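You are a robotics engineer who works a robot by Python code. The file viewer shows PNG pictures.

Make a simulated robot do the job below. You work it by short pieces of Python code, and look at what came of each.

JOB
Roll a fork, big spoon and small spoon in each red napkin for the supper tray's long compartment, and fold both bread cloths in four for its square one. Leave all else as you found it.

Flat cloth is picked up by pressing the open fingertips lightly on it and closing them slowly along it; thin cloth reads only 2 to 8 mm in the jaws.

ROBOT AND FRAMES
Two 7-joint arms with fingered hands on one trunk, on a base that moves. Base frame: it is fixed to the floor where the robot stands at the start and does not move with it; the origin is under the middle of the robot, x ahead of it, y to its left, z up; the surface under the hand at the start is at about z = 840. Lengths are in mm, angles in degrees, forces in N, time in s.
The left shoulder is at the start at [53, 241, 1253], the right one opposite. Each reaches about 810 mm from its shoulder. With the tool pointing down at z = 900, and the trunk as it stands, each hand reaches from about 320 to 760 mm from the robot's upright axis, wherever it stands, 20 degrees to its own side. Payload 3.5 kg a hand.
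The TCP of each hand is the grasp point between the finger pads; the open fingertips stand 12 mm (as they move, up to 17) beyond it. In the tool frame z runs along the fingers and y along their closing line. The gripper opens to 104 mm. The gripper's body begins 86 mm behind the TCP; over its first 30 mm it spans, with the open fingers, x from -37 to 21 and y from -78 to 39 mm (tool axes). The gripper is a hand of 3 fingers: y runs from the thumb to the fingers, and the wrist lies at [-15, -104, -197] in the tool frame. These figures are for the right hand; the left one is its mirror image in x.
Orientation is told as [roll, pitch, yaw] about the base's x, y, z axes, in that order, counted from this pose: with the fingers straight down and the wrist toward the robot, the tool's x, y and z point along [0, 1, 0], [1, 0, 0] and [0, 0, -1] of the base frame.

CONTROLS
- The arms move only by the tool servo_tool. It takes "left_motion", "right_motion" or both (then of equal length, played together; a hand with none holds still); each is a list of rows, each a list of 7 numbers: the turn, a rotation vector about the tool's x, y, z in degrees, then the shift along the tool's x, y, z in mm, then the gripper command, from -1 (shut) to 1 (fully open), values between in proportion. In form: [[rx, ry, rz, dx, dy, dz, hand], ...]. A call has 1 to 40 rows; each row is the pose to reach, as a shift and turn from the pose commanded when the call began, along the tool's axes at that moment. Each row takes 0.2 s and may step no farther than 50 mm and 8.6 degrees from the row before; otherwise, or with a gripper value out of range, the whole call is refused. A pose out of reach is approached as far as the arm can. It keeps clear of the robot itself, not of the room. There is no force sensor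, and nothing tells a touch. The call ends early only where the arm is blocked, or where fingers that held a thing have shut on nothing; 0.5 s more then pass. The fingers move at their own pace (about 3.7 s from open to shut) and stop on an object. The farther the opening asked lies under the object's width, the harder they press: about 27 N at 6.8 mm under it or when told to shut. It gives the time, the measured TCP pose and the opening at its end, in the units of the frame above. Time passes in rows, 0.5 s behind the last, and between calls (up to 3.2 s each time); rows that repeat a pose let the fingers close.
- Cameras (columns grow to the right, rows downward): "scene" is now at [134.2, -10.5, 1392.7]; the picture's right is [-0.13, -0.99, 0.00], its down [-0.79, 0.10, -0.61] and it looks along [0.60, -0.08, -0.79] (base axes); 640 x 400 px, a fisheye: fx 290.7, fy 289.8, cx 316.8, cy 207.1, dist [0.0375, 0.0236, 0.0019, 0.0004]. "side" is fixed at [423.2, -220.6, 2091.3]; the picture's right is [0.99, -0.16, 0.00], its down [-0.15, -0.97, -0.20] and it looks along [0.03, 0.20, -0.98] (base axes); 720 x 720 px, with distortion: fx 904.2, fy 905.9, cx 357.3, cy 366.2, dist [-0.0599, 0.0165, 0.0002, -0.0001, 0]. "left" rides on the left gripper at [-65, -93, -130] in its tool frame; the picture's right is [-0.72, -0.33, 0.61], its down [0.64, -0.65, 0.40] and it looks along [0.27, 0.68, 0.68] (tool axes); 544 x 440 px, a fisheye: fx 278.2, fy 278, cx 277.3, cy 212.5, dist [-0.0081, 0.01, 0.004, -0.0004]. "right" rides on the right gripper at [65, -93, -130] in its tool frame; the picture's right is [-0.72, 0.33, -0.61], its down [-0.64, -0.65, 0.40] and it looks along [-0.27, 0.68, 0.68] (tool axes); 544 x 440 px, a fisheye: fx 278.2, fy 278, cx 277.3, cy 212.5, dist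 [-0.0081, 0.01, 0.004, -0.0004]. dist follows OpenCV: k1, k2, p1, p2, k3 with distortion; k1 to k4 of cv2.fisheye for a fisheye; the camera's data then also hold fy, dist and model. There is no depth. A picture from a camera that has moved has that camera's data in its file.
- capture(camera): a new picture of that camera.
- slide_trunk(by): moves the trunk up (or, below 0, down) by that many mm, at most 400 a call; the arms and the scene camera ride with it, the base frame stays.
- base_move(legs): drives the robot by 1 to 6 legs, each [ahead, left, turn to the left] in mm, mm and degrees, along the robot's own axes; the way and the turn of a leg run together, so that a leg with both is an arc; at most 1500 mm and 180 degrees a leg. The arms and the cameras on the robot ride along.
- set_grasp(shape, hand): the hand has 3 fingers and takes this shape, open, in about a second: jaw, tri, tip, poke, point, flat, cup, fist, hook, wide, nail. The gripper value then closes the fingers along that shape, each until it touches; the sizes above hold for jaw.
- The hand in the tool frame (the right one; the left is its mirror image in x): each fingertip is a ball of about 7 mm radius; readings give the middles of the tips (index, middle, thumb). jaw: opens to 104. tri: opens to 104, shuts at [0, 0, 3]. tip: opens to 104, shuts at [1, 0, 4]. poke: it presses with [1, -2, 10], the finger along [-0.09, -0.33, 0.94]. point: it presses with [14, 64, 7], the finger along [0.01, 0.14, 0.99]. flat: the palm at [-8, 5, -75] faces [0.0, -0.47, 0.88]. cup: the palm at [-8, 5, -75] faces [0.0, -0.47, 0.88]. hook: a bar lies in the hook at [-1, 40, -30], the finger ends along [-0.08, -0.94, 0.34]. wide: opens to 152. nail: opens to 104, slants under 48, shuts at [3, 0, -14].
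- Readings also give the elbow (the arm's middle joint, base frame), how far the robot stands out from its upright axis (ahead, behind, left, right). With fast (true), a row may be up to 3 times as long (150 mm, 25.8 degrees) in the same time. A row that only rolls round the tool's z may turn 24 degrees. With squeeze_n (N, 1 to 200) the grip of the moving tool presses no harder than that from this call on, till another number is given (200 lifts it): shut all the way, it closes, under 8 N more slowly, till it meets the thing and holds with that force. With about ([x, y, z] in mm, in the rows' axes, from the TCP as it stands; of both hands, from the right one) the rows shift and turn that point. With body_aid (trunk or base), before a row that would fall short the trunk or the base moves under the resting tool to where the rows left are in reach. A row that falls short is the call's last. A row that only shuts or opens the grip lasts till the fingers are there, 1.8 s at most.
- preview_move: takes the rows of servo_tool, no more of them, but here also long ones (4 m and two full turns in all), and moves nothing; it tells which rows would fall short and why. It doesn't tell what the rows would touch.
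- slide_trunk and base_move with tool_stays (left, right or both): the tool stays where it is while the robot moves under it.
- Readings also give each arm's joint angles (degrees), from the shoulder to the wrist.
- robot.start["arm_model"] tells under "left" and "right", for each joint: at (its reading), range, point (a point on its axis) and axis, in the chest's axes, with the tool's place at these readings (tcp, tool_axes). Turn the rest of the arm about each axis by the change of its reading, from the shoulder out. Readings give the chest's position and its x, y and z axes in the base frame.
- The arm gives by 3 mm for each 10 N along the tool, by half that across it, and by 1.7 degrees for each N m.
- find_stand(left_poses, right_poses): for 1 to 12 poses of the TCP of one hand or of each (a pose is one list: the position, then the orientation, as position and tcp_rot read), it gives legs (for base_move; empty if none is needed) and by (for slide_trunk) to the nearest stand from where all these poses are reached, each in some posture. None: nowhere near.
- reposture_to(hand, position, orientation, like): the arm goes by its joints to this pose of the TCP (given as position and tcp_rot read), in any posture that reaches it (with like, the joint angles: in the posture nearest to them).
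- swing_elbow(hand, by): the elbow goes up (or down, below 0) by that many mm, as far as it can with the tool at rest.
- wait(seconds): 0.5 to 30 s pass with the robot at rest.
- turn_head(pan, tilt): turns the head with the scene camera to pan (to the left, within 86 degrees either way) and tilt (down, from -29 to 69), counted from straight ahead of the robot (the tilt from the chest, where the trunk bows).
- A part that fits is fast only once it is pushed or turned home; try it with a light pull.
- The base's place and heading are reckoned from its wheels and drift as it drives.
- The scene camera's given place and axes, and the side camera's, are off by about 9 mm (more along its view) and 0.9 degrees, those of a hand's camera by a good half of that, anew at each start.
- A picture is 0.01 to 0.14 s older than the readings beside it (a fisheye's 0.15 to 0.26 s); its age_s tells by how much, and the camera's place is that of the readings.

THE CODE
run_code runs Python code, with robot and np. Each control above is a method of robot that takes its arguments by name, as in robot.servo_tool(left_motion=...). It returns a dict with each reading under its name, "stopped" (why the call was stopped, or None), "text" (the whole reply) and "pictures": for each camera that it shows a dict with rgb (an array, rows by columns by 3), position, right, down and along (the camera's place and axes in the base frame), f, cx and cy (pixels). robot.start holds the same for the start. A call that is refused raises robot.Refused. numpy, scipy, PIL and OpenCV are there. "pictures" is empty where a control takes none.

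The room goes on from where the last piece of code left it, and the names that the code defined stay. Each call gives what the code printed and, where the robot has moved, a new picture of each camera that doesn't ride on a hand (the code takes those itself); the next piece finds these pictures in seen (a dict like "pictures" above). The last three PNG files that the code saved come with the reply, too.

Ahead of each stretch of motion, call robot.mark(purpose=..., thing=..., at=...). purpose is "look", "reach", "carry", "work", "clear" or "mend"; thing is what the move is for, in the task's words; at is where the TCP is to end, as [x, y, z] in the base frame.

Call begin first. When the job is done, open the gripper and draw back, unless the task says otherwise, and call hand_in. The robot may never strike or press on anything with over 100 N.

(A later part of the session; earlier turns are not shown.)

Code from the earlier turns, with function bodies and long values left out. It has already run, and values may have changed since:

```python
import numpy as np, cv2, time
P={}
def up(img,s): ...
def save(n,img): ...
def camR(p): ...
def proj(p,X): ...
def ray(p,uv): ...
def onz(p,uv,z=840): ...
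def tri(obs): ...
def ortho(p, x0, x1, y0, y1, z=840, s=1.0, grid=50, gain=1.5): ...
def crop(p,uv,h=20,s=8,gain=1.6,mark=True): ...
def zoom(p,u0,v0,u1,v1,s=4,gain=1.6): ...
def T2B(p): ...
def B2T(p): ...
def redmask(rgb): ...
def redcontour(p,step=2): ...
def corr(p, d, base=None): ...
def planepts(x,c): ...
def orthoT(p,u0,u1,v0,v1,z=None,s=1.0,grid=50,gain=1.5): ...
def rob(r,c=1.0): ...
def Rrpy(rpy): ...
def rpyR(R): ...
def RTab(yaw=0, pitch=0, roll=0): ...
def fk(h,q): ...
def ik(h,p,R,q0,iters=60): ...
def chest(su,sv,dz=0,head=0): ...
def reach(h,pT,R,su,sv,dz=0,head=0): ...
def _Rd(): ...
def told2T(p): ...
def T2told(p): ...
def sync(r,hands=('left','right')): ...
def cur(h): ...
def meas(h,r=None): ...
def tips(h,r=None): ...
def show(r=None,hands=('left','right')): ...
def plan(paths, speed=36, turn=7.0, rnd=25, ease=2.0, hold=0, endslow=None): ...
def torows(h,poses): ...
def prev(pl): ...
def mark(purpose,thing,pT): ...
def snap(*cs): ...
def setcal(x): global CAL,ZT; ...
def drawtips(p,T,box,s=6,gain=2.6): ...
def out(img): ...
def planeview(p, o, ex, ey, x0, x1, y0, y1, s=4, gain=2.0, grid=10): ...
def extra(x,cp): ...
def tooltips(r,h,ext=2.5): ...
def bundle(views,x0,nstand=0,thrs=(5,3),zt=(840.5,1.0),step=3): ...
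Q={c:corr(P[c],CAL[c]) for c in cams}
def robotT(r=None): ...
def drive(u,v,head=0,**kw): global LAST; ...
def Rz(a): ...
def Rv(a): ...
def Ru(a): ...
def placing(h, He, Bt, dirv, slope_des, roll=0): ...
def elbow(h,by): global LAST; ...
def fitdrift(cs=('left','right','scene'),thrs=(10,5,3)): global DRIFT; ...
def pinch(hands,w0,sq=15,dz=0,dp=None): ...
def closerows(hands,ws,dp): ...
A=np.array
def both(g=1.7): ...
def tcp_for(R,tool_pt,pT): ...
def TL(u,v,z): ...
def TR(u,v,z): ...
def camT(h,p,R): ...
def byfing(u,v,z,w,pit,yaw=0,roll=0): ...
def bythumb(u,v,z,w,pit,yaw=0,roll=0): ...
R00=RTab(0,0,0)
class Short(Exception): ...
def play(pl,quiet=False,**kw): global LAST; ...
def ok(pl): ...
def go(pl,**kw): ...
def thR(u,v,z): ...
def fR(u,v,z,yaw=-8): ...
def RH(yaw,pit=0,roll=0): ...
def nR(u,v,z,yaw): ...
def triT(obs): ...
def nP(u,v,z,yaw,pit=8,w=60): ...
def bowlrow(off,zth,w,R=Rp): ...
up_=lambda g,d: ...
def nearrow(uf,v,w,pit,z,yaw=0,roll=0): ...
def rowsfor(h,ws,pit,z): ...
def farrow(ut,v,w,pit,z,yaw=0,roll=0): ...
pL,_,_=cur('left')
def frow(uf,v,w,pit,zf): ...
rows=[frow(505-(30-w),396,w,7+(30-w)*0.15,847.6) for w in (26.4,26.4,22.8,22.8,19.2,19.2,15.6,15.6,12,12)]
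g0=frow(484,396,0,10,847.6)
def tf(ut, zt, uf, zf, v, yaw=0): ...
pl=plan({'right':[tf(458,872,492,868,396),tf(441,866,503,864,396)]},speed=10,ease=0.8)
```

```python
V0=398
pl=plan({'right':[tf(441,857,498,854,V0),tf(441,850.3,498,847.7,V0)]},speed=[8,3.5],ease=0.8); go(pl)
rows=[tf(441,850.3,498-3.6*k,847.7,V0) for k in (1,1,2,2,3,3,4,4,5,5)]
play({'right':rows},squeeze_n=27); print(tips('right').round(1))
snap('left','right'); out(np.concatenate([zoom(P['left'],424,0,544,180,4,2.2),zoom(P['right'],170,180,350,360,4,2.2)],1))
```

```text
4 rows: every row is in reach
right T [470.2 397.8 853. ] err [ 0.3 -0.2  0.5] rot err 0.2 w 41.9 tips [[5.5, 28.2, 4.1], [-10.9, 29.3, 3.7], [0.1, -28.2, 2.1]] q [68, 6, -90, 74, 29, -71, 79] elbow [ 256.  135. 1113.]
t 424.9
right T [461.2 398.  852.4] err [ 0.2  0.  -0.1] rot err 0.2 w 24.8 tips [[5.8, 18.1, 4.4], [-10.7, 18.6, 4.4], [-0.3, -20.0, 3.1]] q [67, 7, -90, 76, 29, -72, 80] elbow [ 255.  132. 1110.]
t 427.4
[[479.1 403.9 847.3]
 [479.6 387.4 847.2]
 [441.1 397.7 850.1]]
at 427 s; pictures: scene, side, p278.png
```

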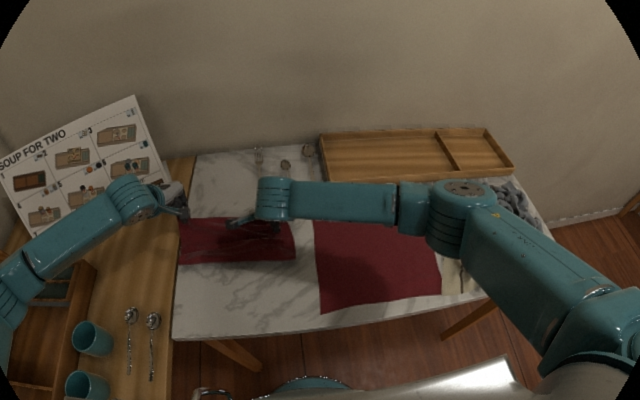

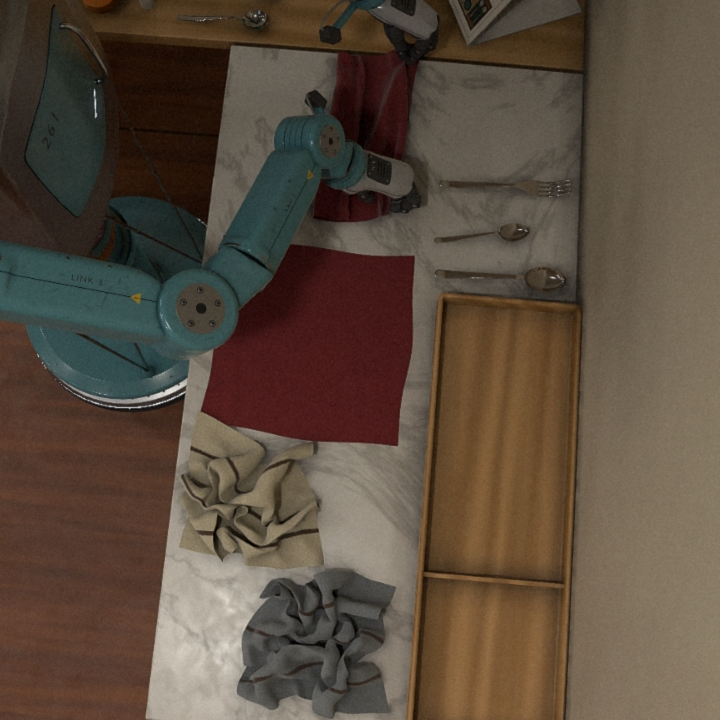

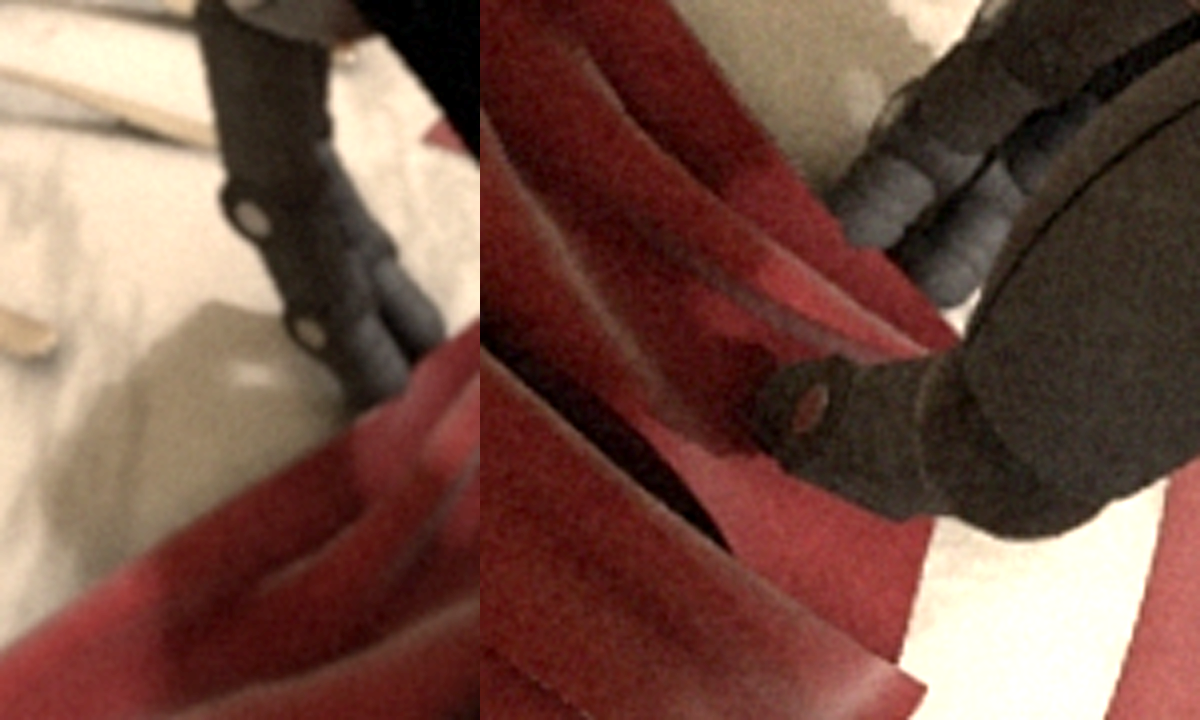

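```python
rows=[tf(441+3.4*k,850.3+0.25*k,480-0.2*k,847.7,V0) for k in (1,1,2,2,3,3)]
play({'right':rows},squeeze_n=27)
snap('left','right'); out(np.concatenate([zoom(P['left'],424,0,544,180,4,2.2),zoom(P['right'],170,180,350,360,4,2.2)],1))
g0=tf(462,851.2,476.6,848.0,V0)
play({'right':[g0,g0,g0]},squeeze_n=27); print(tips('right').round(1))
snap('left','right'); out(np.concatenate([zoom(P['left'],424,0,544,180,4,2.2),zoom(P['right'],170,180,350,360,4,2.2)],1))
```

```text
right T [466.1 398.  852.7] err [ 0.2 -0.  -0.2] rot err 0.1 w 9.6 tips [[6.2, 8.7, 1.9], [-11.1, 8.7, 3.9], [0.1, -4.0, -0.3]] q [68, 5, -88, 73, 33, -71, 77] elbow [ 256.  138. 1114.]
t 429.1
right T [470.1 397.6 853.9] err [-0.  -0.4  0.8] rot err 0.1 w 0.0 tips [[5.7, 2.3, 5.0], [-11.3, 1.6, 4.8], [0.8, -8.9, 4.6]] q [70, 4, -88, 68, 39, -70, 72] elbow [ 261.  145. 1122.]
t 430.4
[[471.6 403.3 848.6]
 [470.9 386.3 848.9]
 [460.6 398.4 850.8]]
at 431 s; pictures: scene, side, p279.png, p280.png
```

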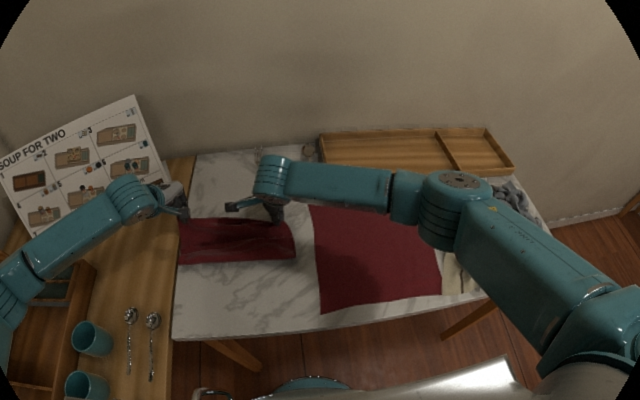

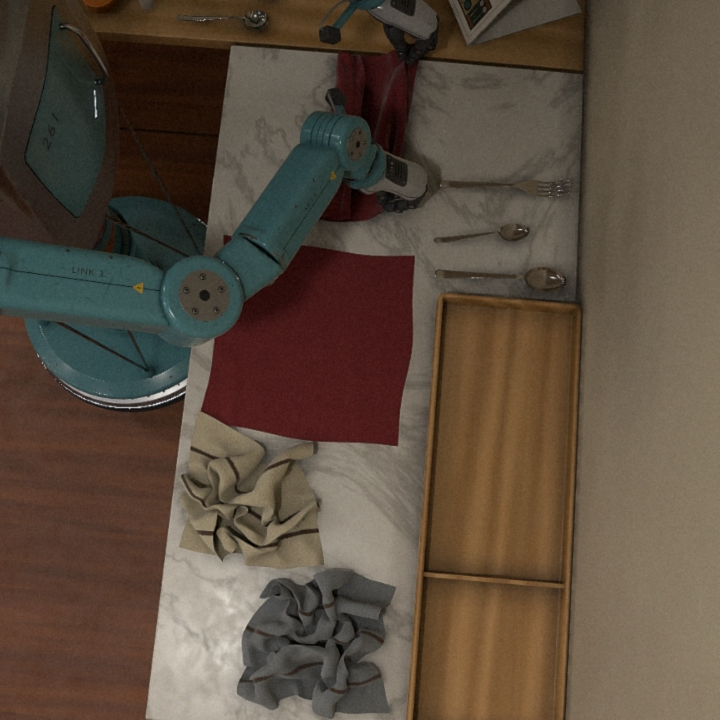

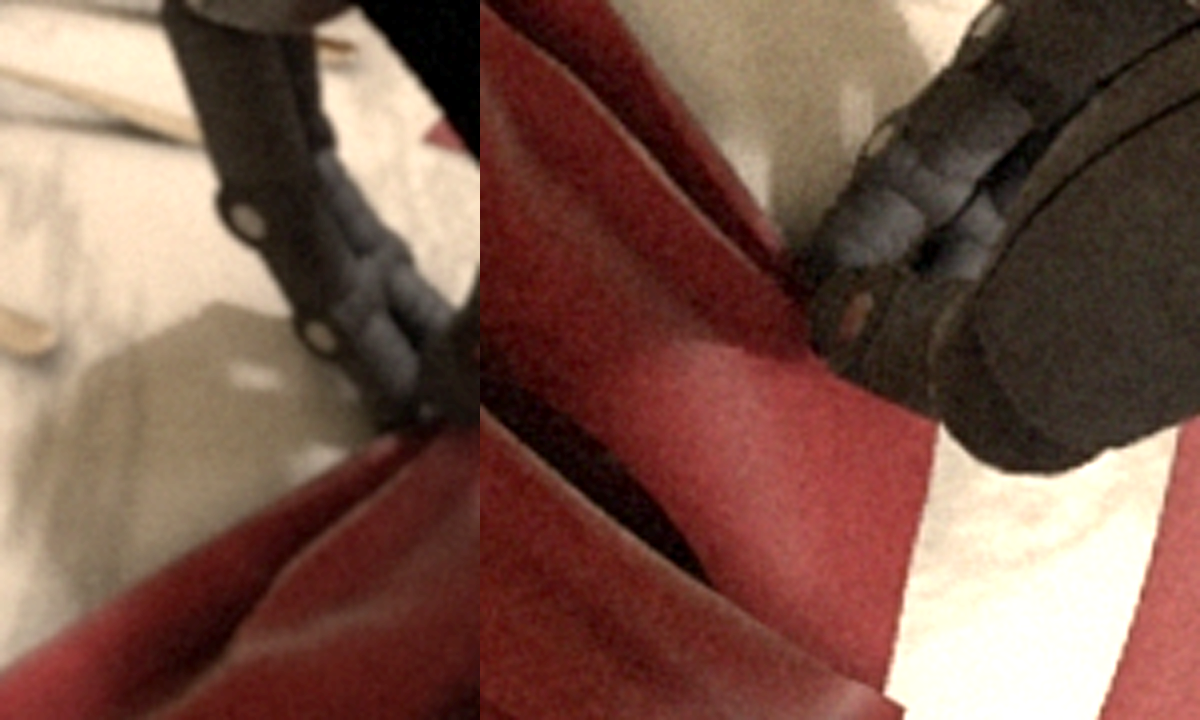

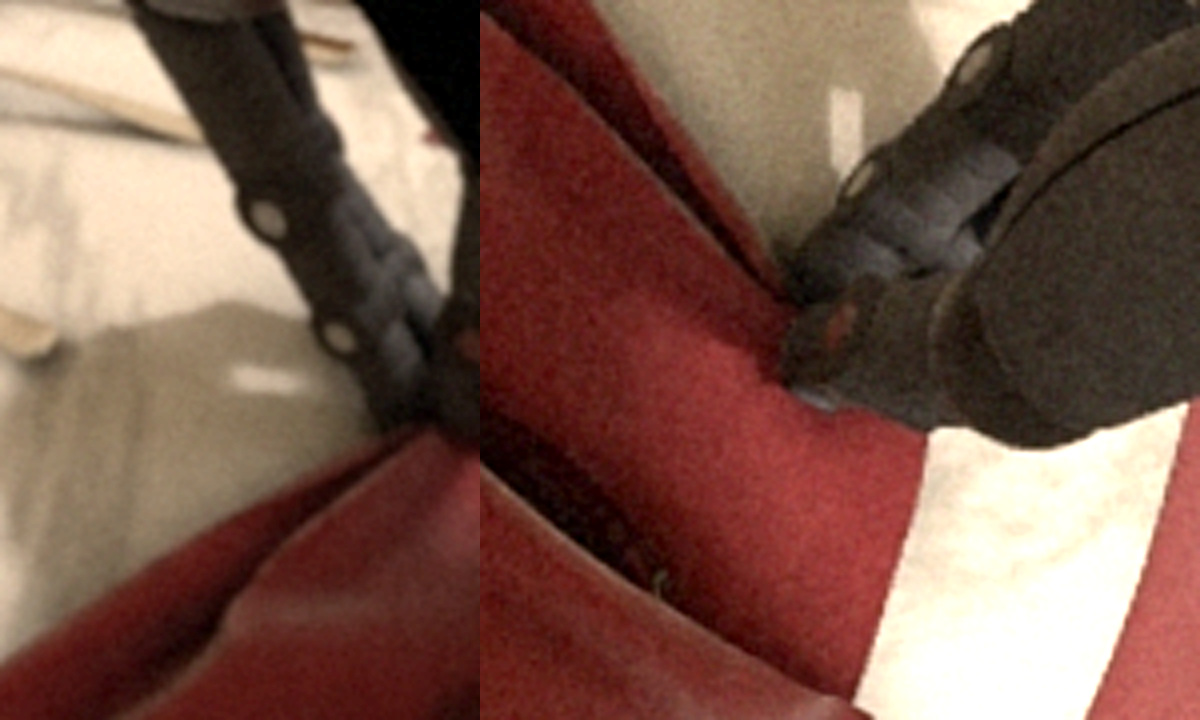

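```python
p,R,_=cur('right')
mark('work','red napkin',p+[0,0,14])
pl=plan({'right':[(p+[0,0,14],RTab(0,5,0),0)]},speed=4,ease=1.0); go(pl)
snap('left','right'); both()
```

```text
5 rows: every row is in reach
right T [470.6 397.6 867. ] err [ 0.5 -0.4 -0.1] rot err 0.2 w 0.0 tips [[6.0, 3.3, 4.8], [-10.5, 1.5, 3.0], [-1.4, -2.7, 1.8]] q [70, 6, -89, 74, 35, -72, 76] elbow [ 262.  136. 1123.]
t 432.0
at 432 s; pictures: scene, side, p281.png
```

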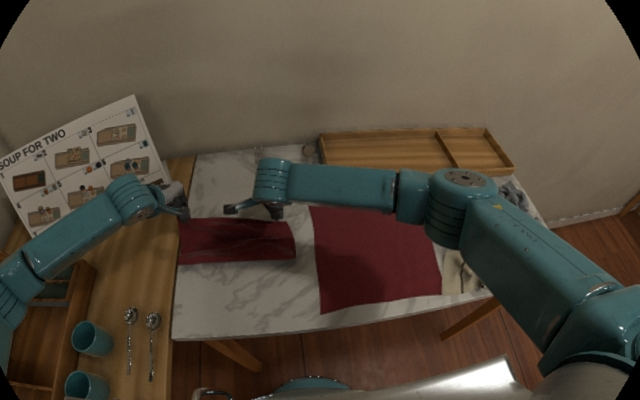

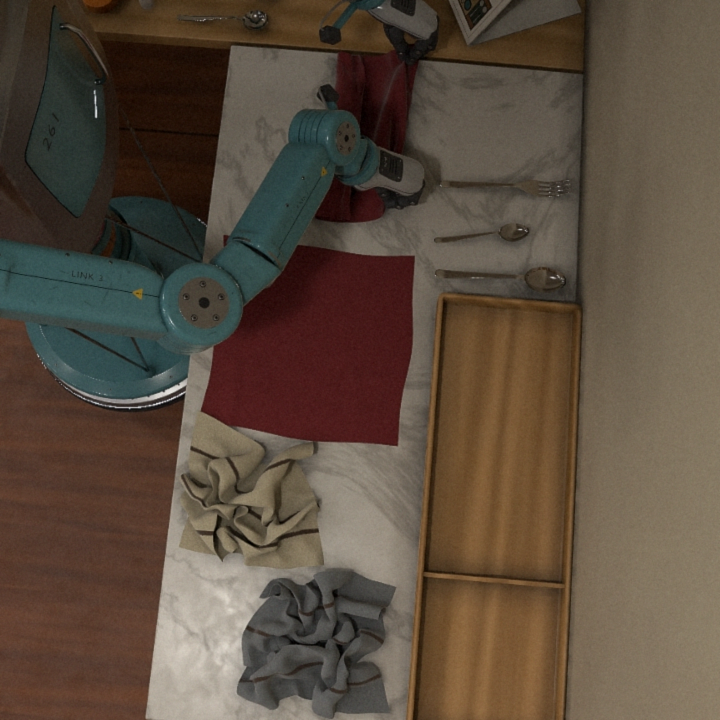

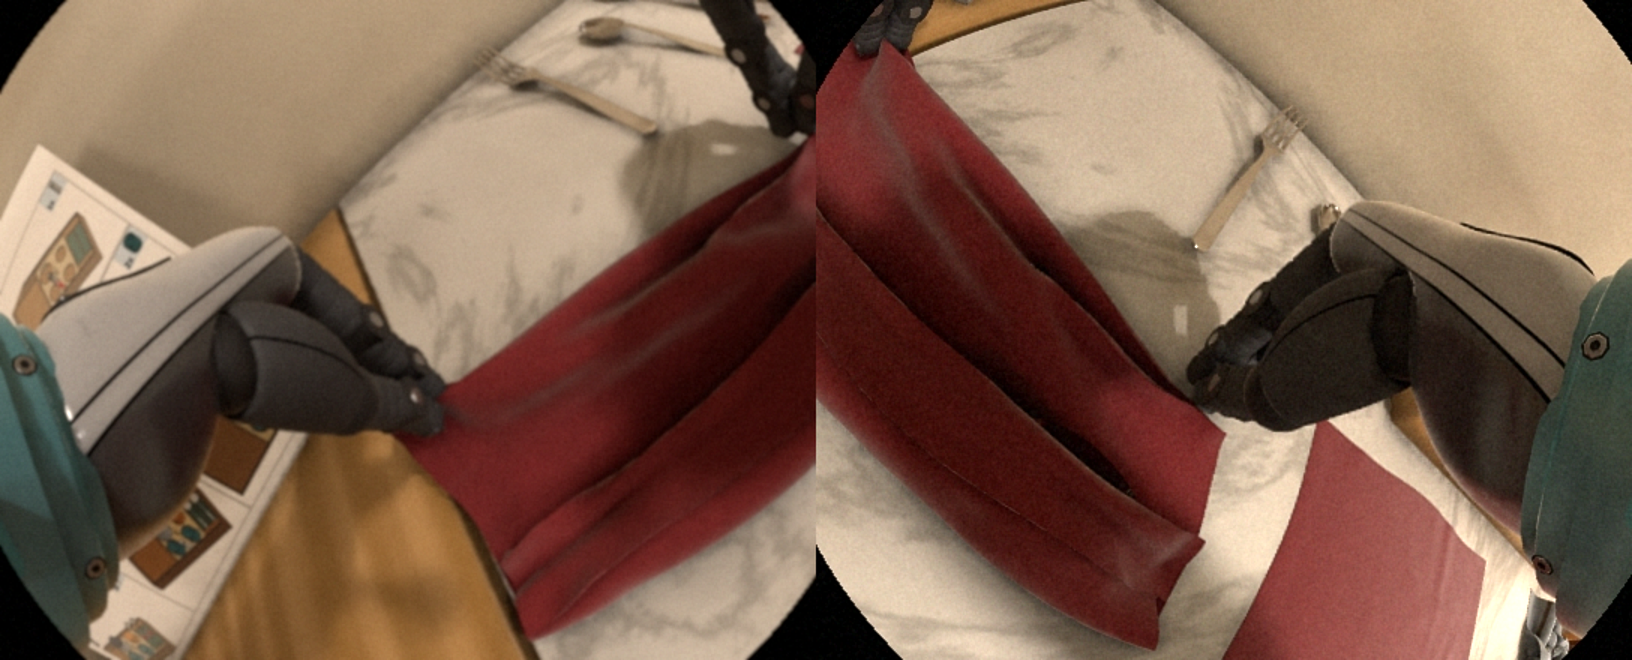

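```python
mark('mend','red napkin',[468,440,895])
pl=plan({'right':[(A([470,420,885.]),RTab(0,2,0),20),(A([468,440,895.]),R00,34)],'left':[(A([470,614,900.]),R00,0),(A([460,610,914.]),R00,0)]},speed=9,ease=1.0); go(pl)
snap('left','right','side','scene'); both()
out(np.concatenate([orthoT(Q[c_],340,520,350,640,z=860,s=2.6,grid=20,gain=2.2) for c_ in ('side','left')],1))
for c_ in ('left','right','side'): print(c_,B2T(Q[c_]['position']).round(1))
```

```text
8 rows: every row is in reach
right T [467.6 440.3 895.1] err [-0.4  0.3  0.1] rot err 0.3 w 32.2 tips [[6.4, 23.4, 4.5], [-10.2, 23.9, 4.2], [-0.1, -26.0, 3.4]] q [72, 0, -89, 73, 30, -76, 80] elbow [ 263.  167. 1130.]
left T [459.6 609.6 914.3] err [-0.4 -0.4  0.3] rot err 0.3 w 0.0 tips [[-5.8, 4.0, 5.2], [5.7, 4.9, 5.2], [0.7, -4.9, 4.3]] q [58, 50, -69, 107, 34, -68, 60] elbow [ 166.  831. 1129.]
t 434.3
left [ 365.6  541.3 1042.8]
right [ 371.8  500.6 1024.1]
side [ 461.9 -111.2 2097.2]
at 434 s; pictures: scene, side, p282.png, p283.png
```

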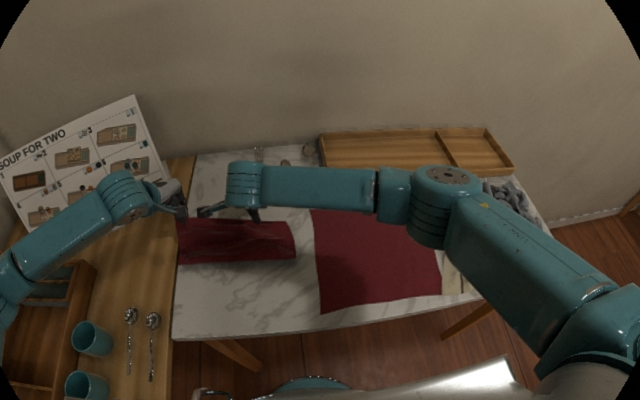

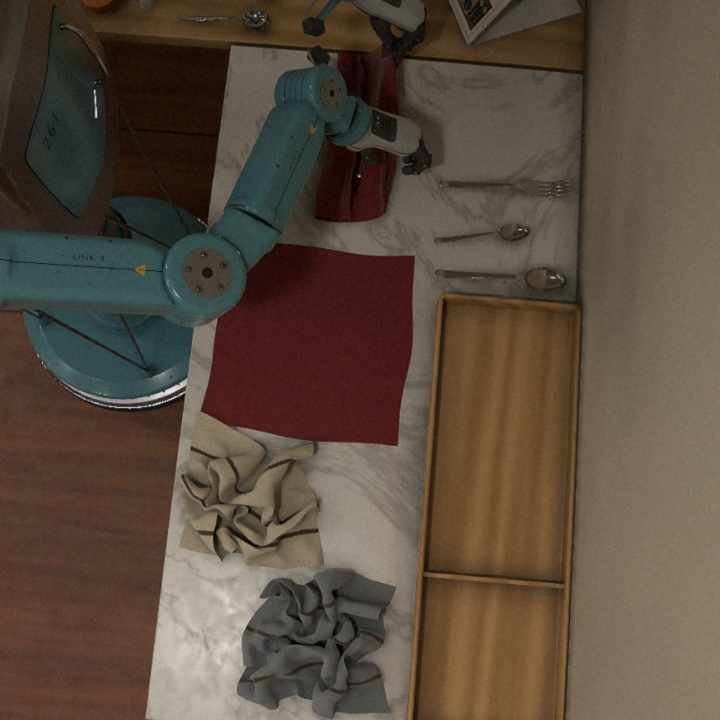

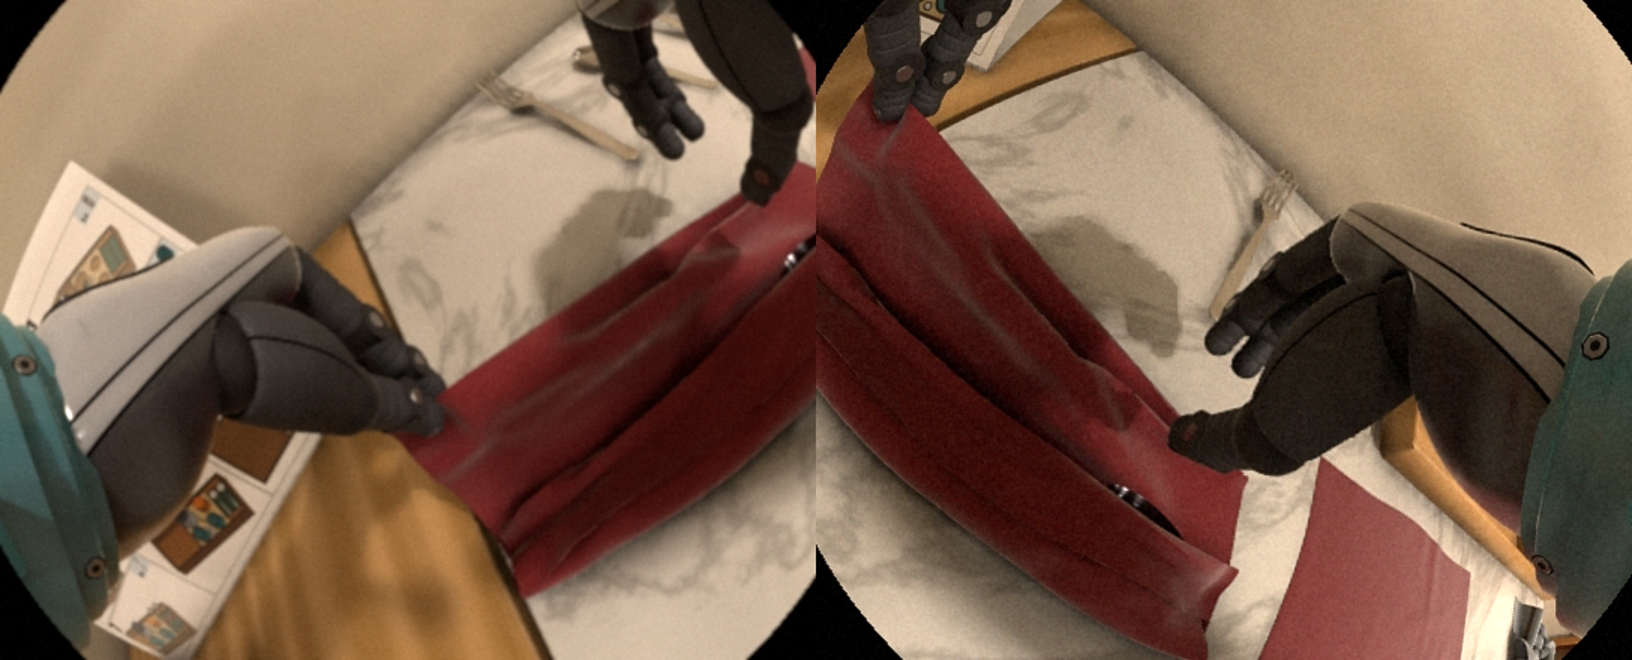

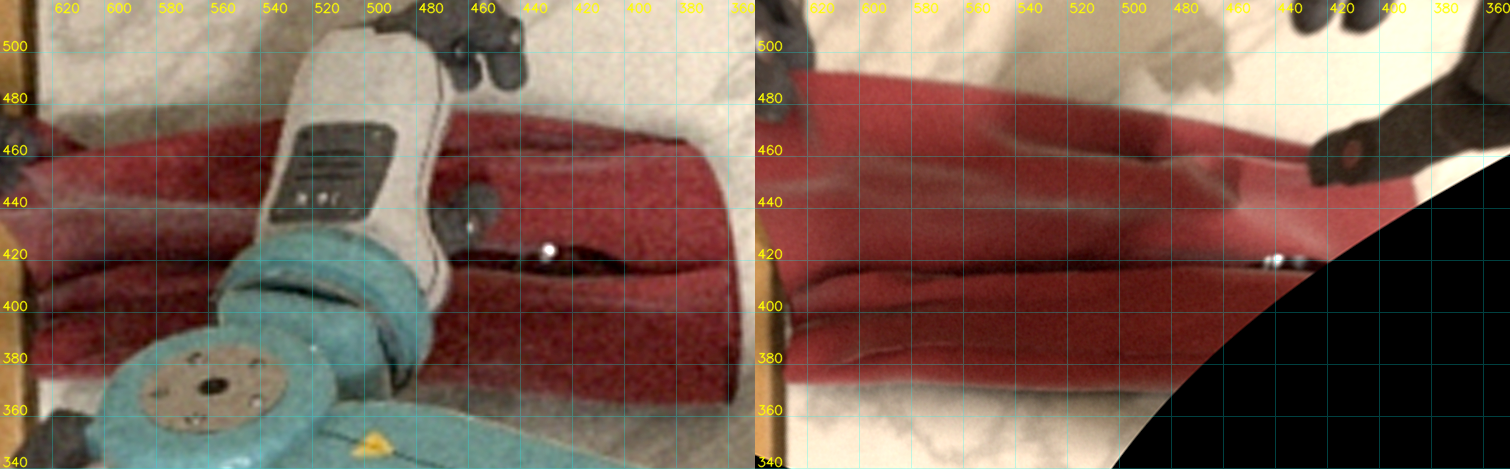

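```python
GL=RTab(-15,0,-10); GR=RTab(10,0,12)
mark('mend','red napkin',[462,480,915])
pl=plan({'right':[(A([468,446,908.]),RTab(5,0,7),32),(A([465,470,915.]),GR,30)],'left':[(A([445,615,923.]),RTab(-10,0,-6),0),(A([432,618,927.]),GL,0)]},speed=9,turn=4,ease=1.0); go(pl)
snap('left','right','side','scene'); both()
out(np.concatenate([orthoT(Q[c_],340,520,350,640,z=870,s=2.6,grid=20,gain=2.2) for c_ in ('side','right')],1))
for c_ in ('left','right','side'): print(c_,B2T(Q[c_]['position']).round(1))
```

```text
7 rows: every row is in reach
right T [465.1 470.1 915. ] err [0.1 0.1 0. ] rot err 0.2 w 29.8 tips [[5.8, 22.1, 4.3], [-11.0, 22.5, 3.4], [0.7, -22.8, 2.8]] q [71, 6, -86, 80, 32, -62, 78] elbow [ 264.  137. 1127.]
left T [431.2 618.  926.5] err [-0.8  0.  -0.5] rot err 0.4 w 0.0 tips [[-6.0, 3.0, 3.8], [6.1, 5.6, 4.9], [3.2, -5.0, 3.8]] q [55, 62, -67, 110, 51, -46, 42] elbow [ 121.  872. 1154.]
t 436.2
left [ 322.6  599.1 1060.2]
right [ 360.1  484.9 1049.7]
side [ 461.9 -111.2 2097.2]
at 436 s; pictures: scene, side, p284.png, p285.png
```

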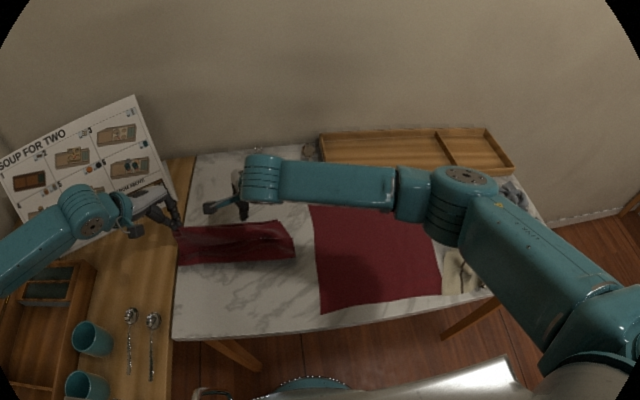

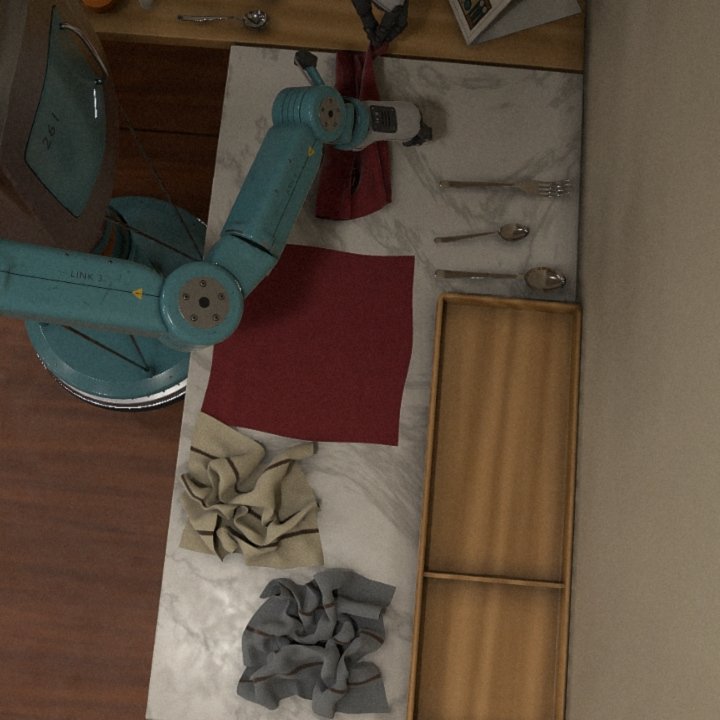

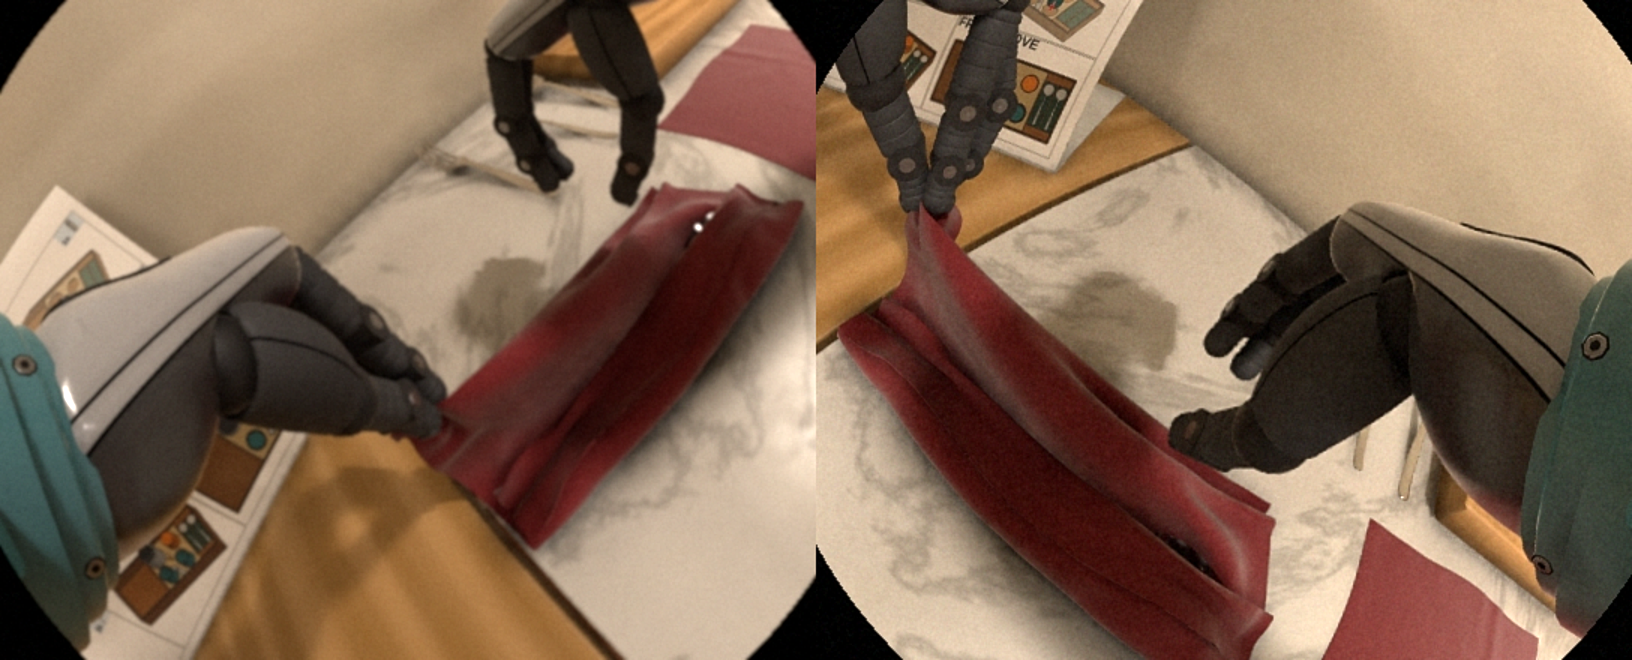

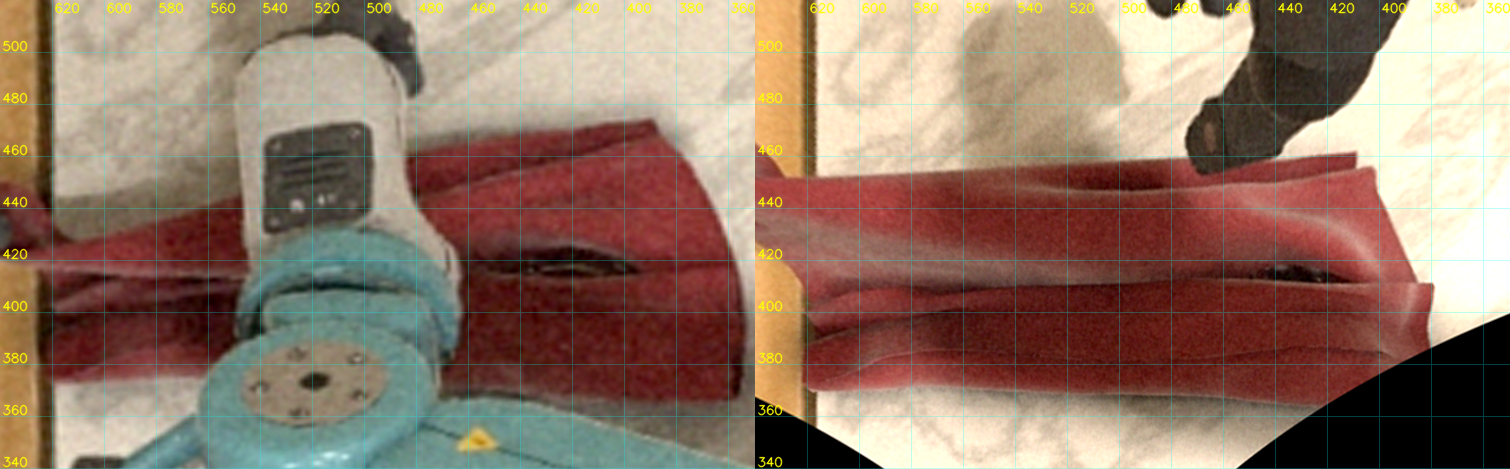

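```python
GR=RTab(10,22,12)
def ctr(c,R,w): return (tcp_for(R,(0,-0.3,3.5),c),R,w)
mark('mend','red napkin',ctr((452,481,865),GR,0)[0])
pl=plan({'right':[ctr((464,478,890),RTab(10,16,12),30),ctr((460,481,868),GR,28),ctr((455,481,866),GR,24)]},speed=[12,8,4],turn=5,ease=1.0); go(pl)
print(tips('right').round(1)); snap('left','right'); out(np.concatenate([zoom(P['left'],300,60,500,260,4,2.2),zoom(P['right'],150,160,350,360,4,2.2)],1))
```

```text
9 rows: every row is in reach
right T [456.8 480.7 869.2] err [0.3 0.4 0.1] rot err 0.3 w 23.9 tips [[6.0, 18.7, 4.2], [-11.1, 19.4, 4.0], [0.3, -17.7, 2.7]] q [71, -5, -83, 50, 63, -58, 49] elbow [ 260.  192. 1132.]
t 438.7
[[471.4 491.9 861. ]
 [474.9 475.8 856.3]
 [439.6 477.2 872.5]]
at 439 s; pictures: scene, side, p286.png
```

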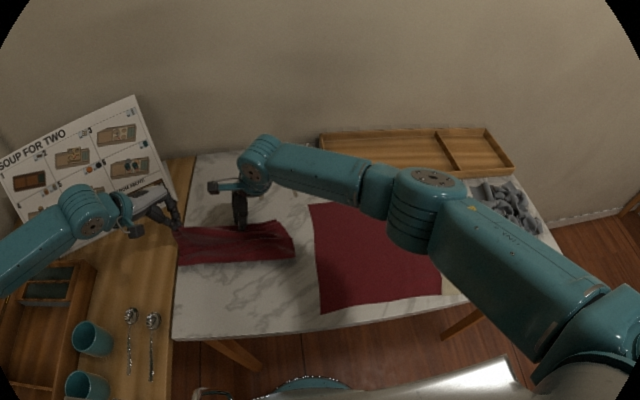

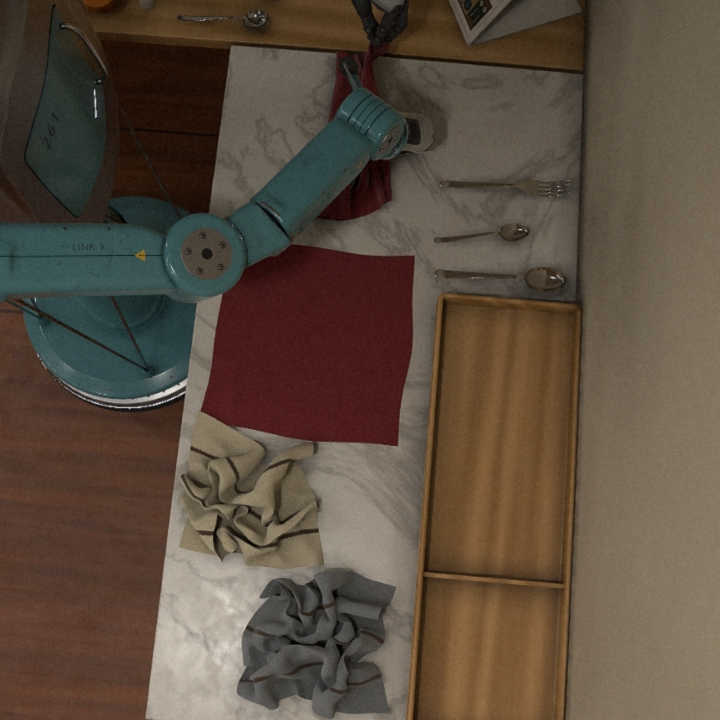

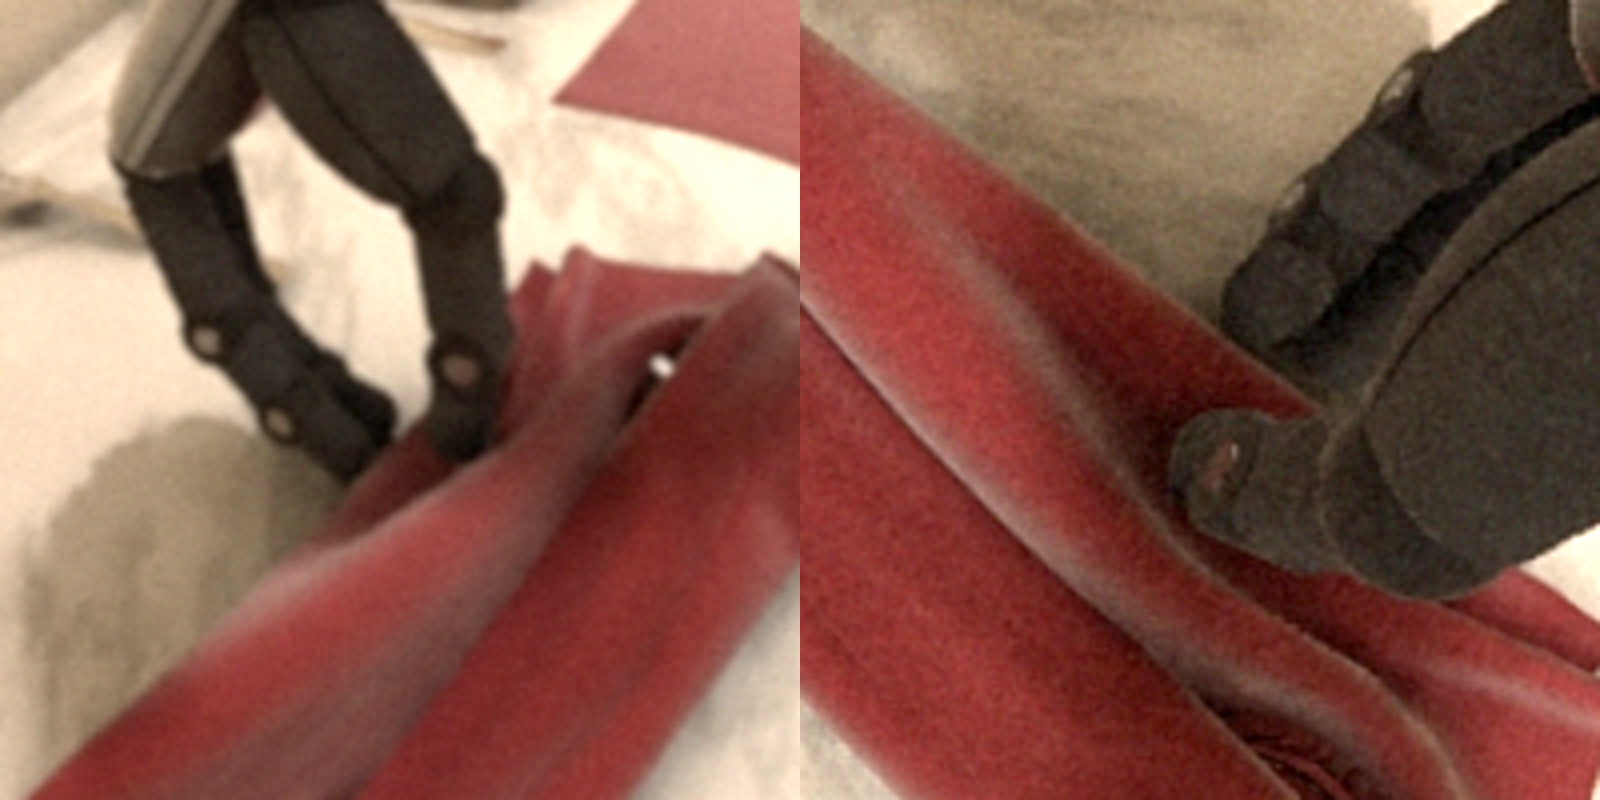

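```python
rows=[ctr((453,481,864),GR,19),ctr((451,481,863),GR,14),ctr((449,481,862.5),GR,0),ctr((449,481,862.5),GR,0)]
play({'right':rows},squeeze_n=20); snap('left','right'); out(np.concatenate([zoom(P['left'],300,60,500,260,4,2.2),zoom(P['right'],150,160,350,360,4,2.2)],1))
pl=plan({'right':[ctr((452,480,882),RTab(10,14,12),0)]},speed=5,turn=3,ease=1.0); go(pl)
snap('left','right'); both()
```

```text
right T [450.5 479.7 865. ] err [-0.1 -0.7 -0.6] rot err 0.3 w 4.0 tips [[6.0, 7.9, 3.1], [-10.6, 5.5, 3.7], [-0.3, -11.2, 2.9]] q [70, -4, -84, 52, 62, -58, 50] elbow [ 259.  187. 1128.]
t 440.1
5 rows: every row is in reach
right T [453.3 478.8 885.1] err [ 0.2 -0.6 -0.2] rot err 0.1 w 0.0 tips [[7.2, 5.2, 4.4], [-12.2, 4.5, 3.6], [-0.7, -5.1, 3.3]] q [71, 1, -86, 65, 51, -58, 63] elbow [ 264.  163. 1132.]
t 442.6
at 443 s; pictures: scene, side, p287.png, p288.png
```

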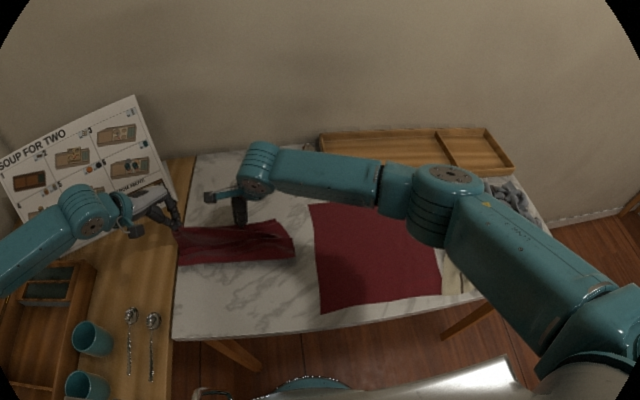

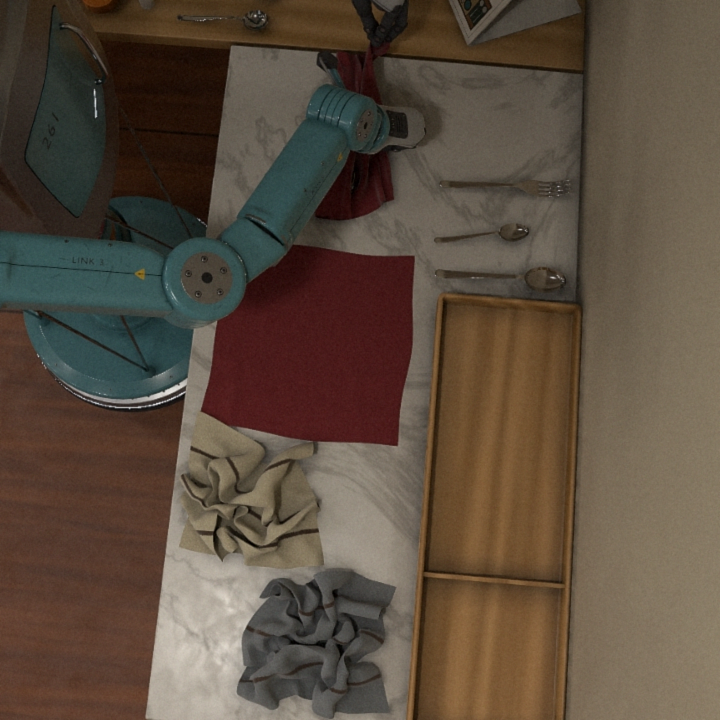

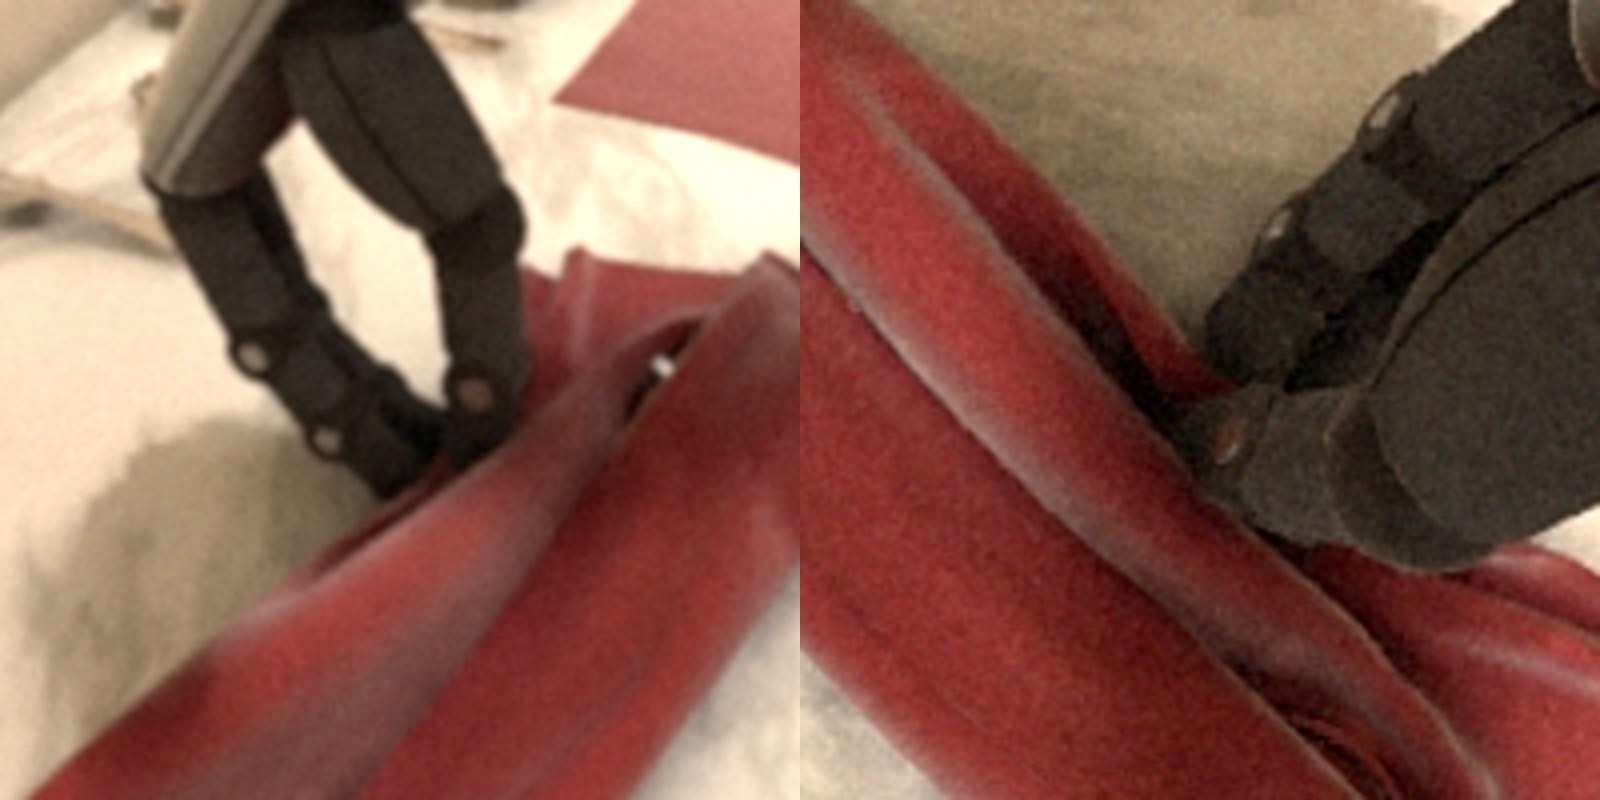

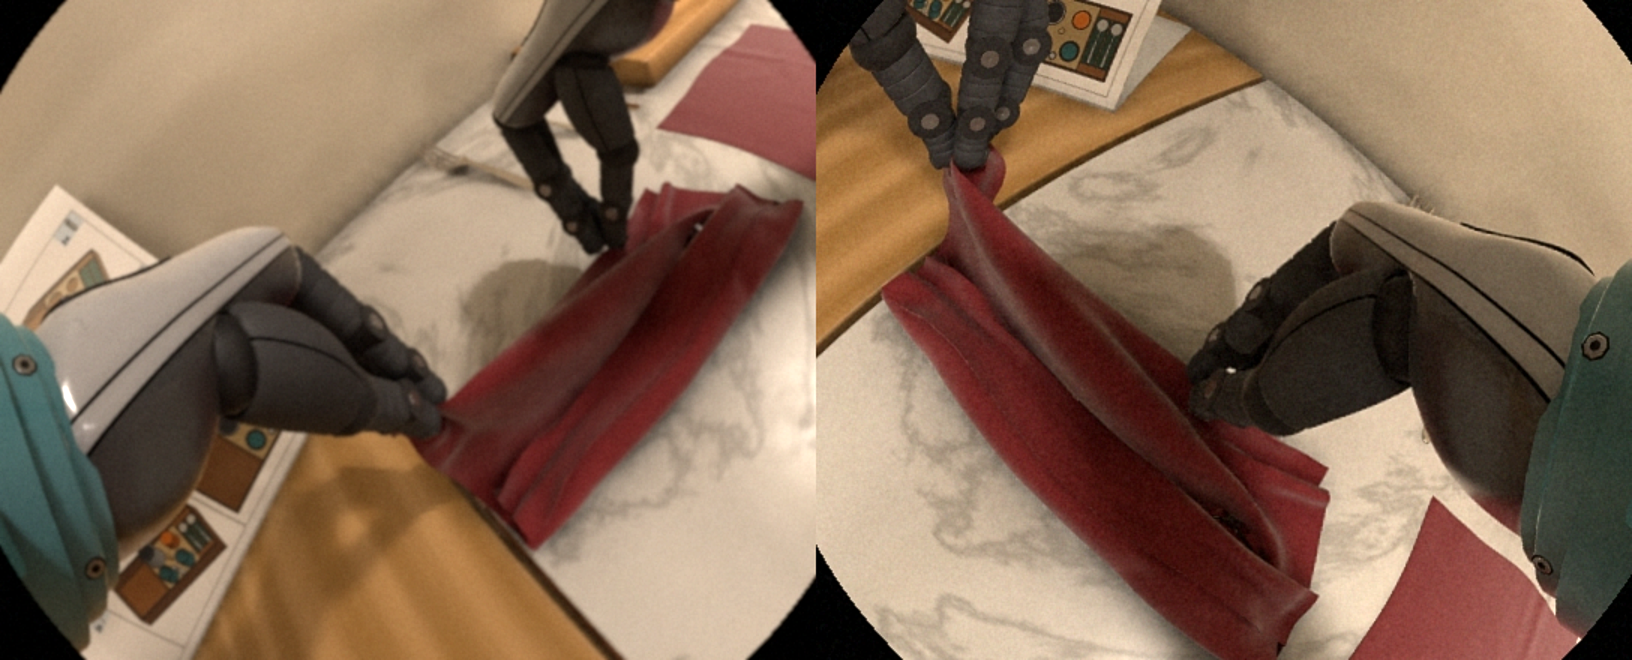

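```python
snap('side'); out(orthoT(Q['side'],330,520,340,480,z=848,s=5,grid=10,gain=2.2))
mark('mend','red napkin',tf(388,866,424,862,374)[0])
pl=plan({'right':[(A([440,440,900.]),RTab(6,10,6),8),tf(388,886,424,882,376),tf(388,870,424,866,374)]},speed=[20,20,8],turn=5,ease=1.0); go(pl)
snap('side','left','right'); both(); out(np.concatenate([orthoT(Q[c_],330,520,340,480,z=848,s=4,grid=10,gain=2.2) for c_ in ('side','right')],1))
```

```text
9 rows: every row is in reach
right T [406.5 373.2 871.5] err [-0.1 -0.8 -0. ] rot err 0.2 w 20.5 tips [[6.3, 17.2, 4.1], [-11.0, 17.9, 3.9], [0.2, -19.2, 3.5]] q [71, 15, -94, 95, 33, -79, 88] elbow [ 260.   89. 1128.]
t 446.4
at 446 s; pictures: scene, side, p289.png, p290.png, p291.png
```

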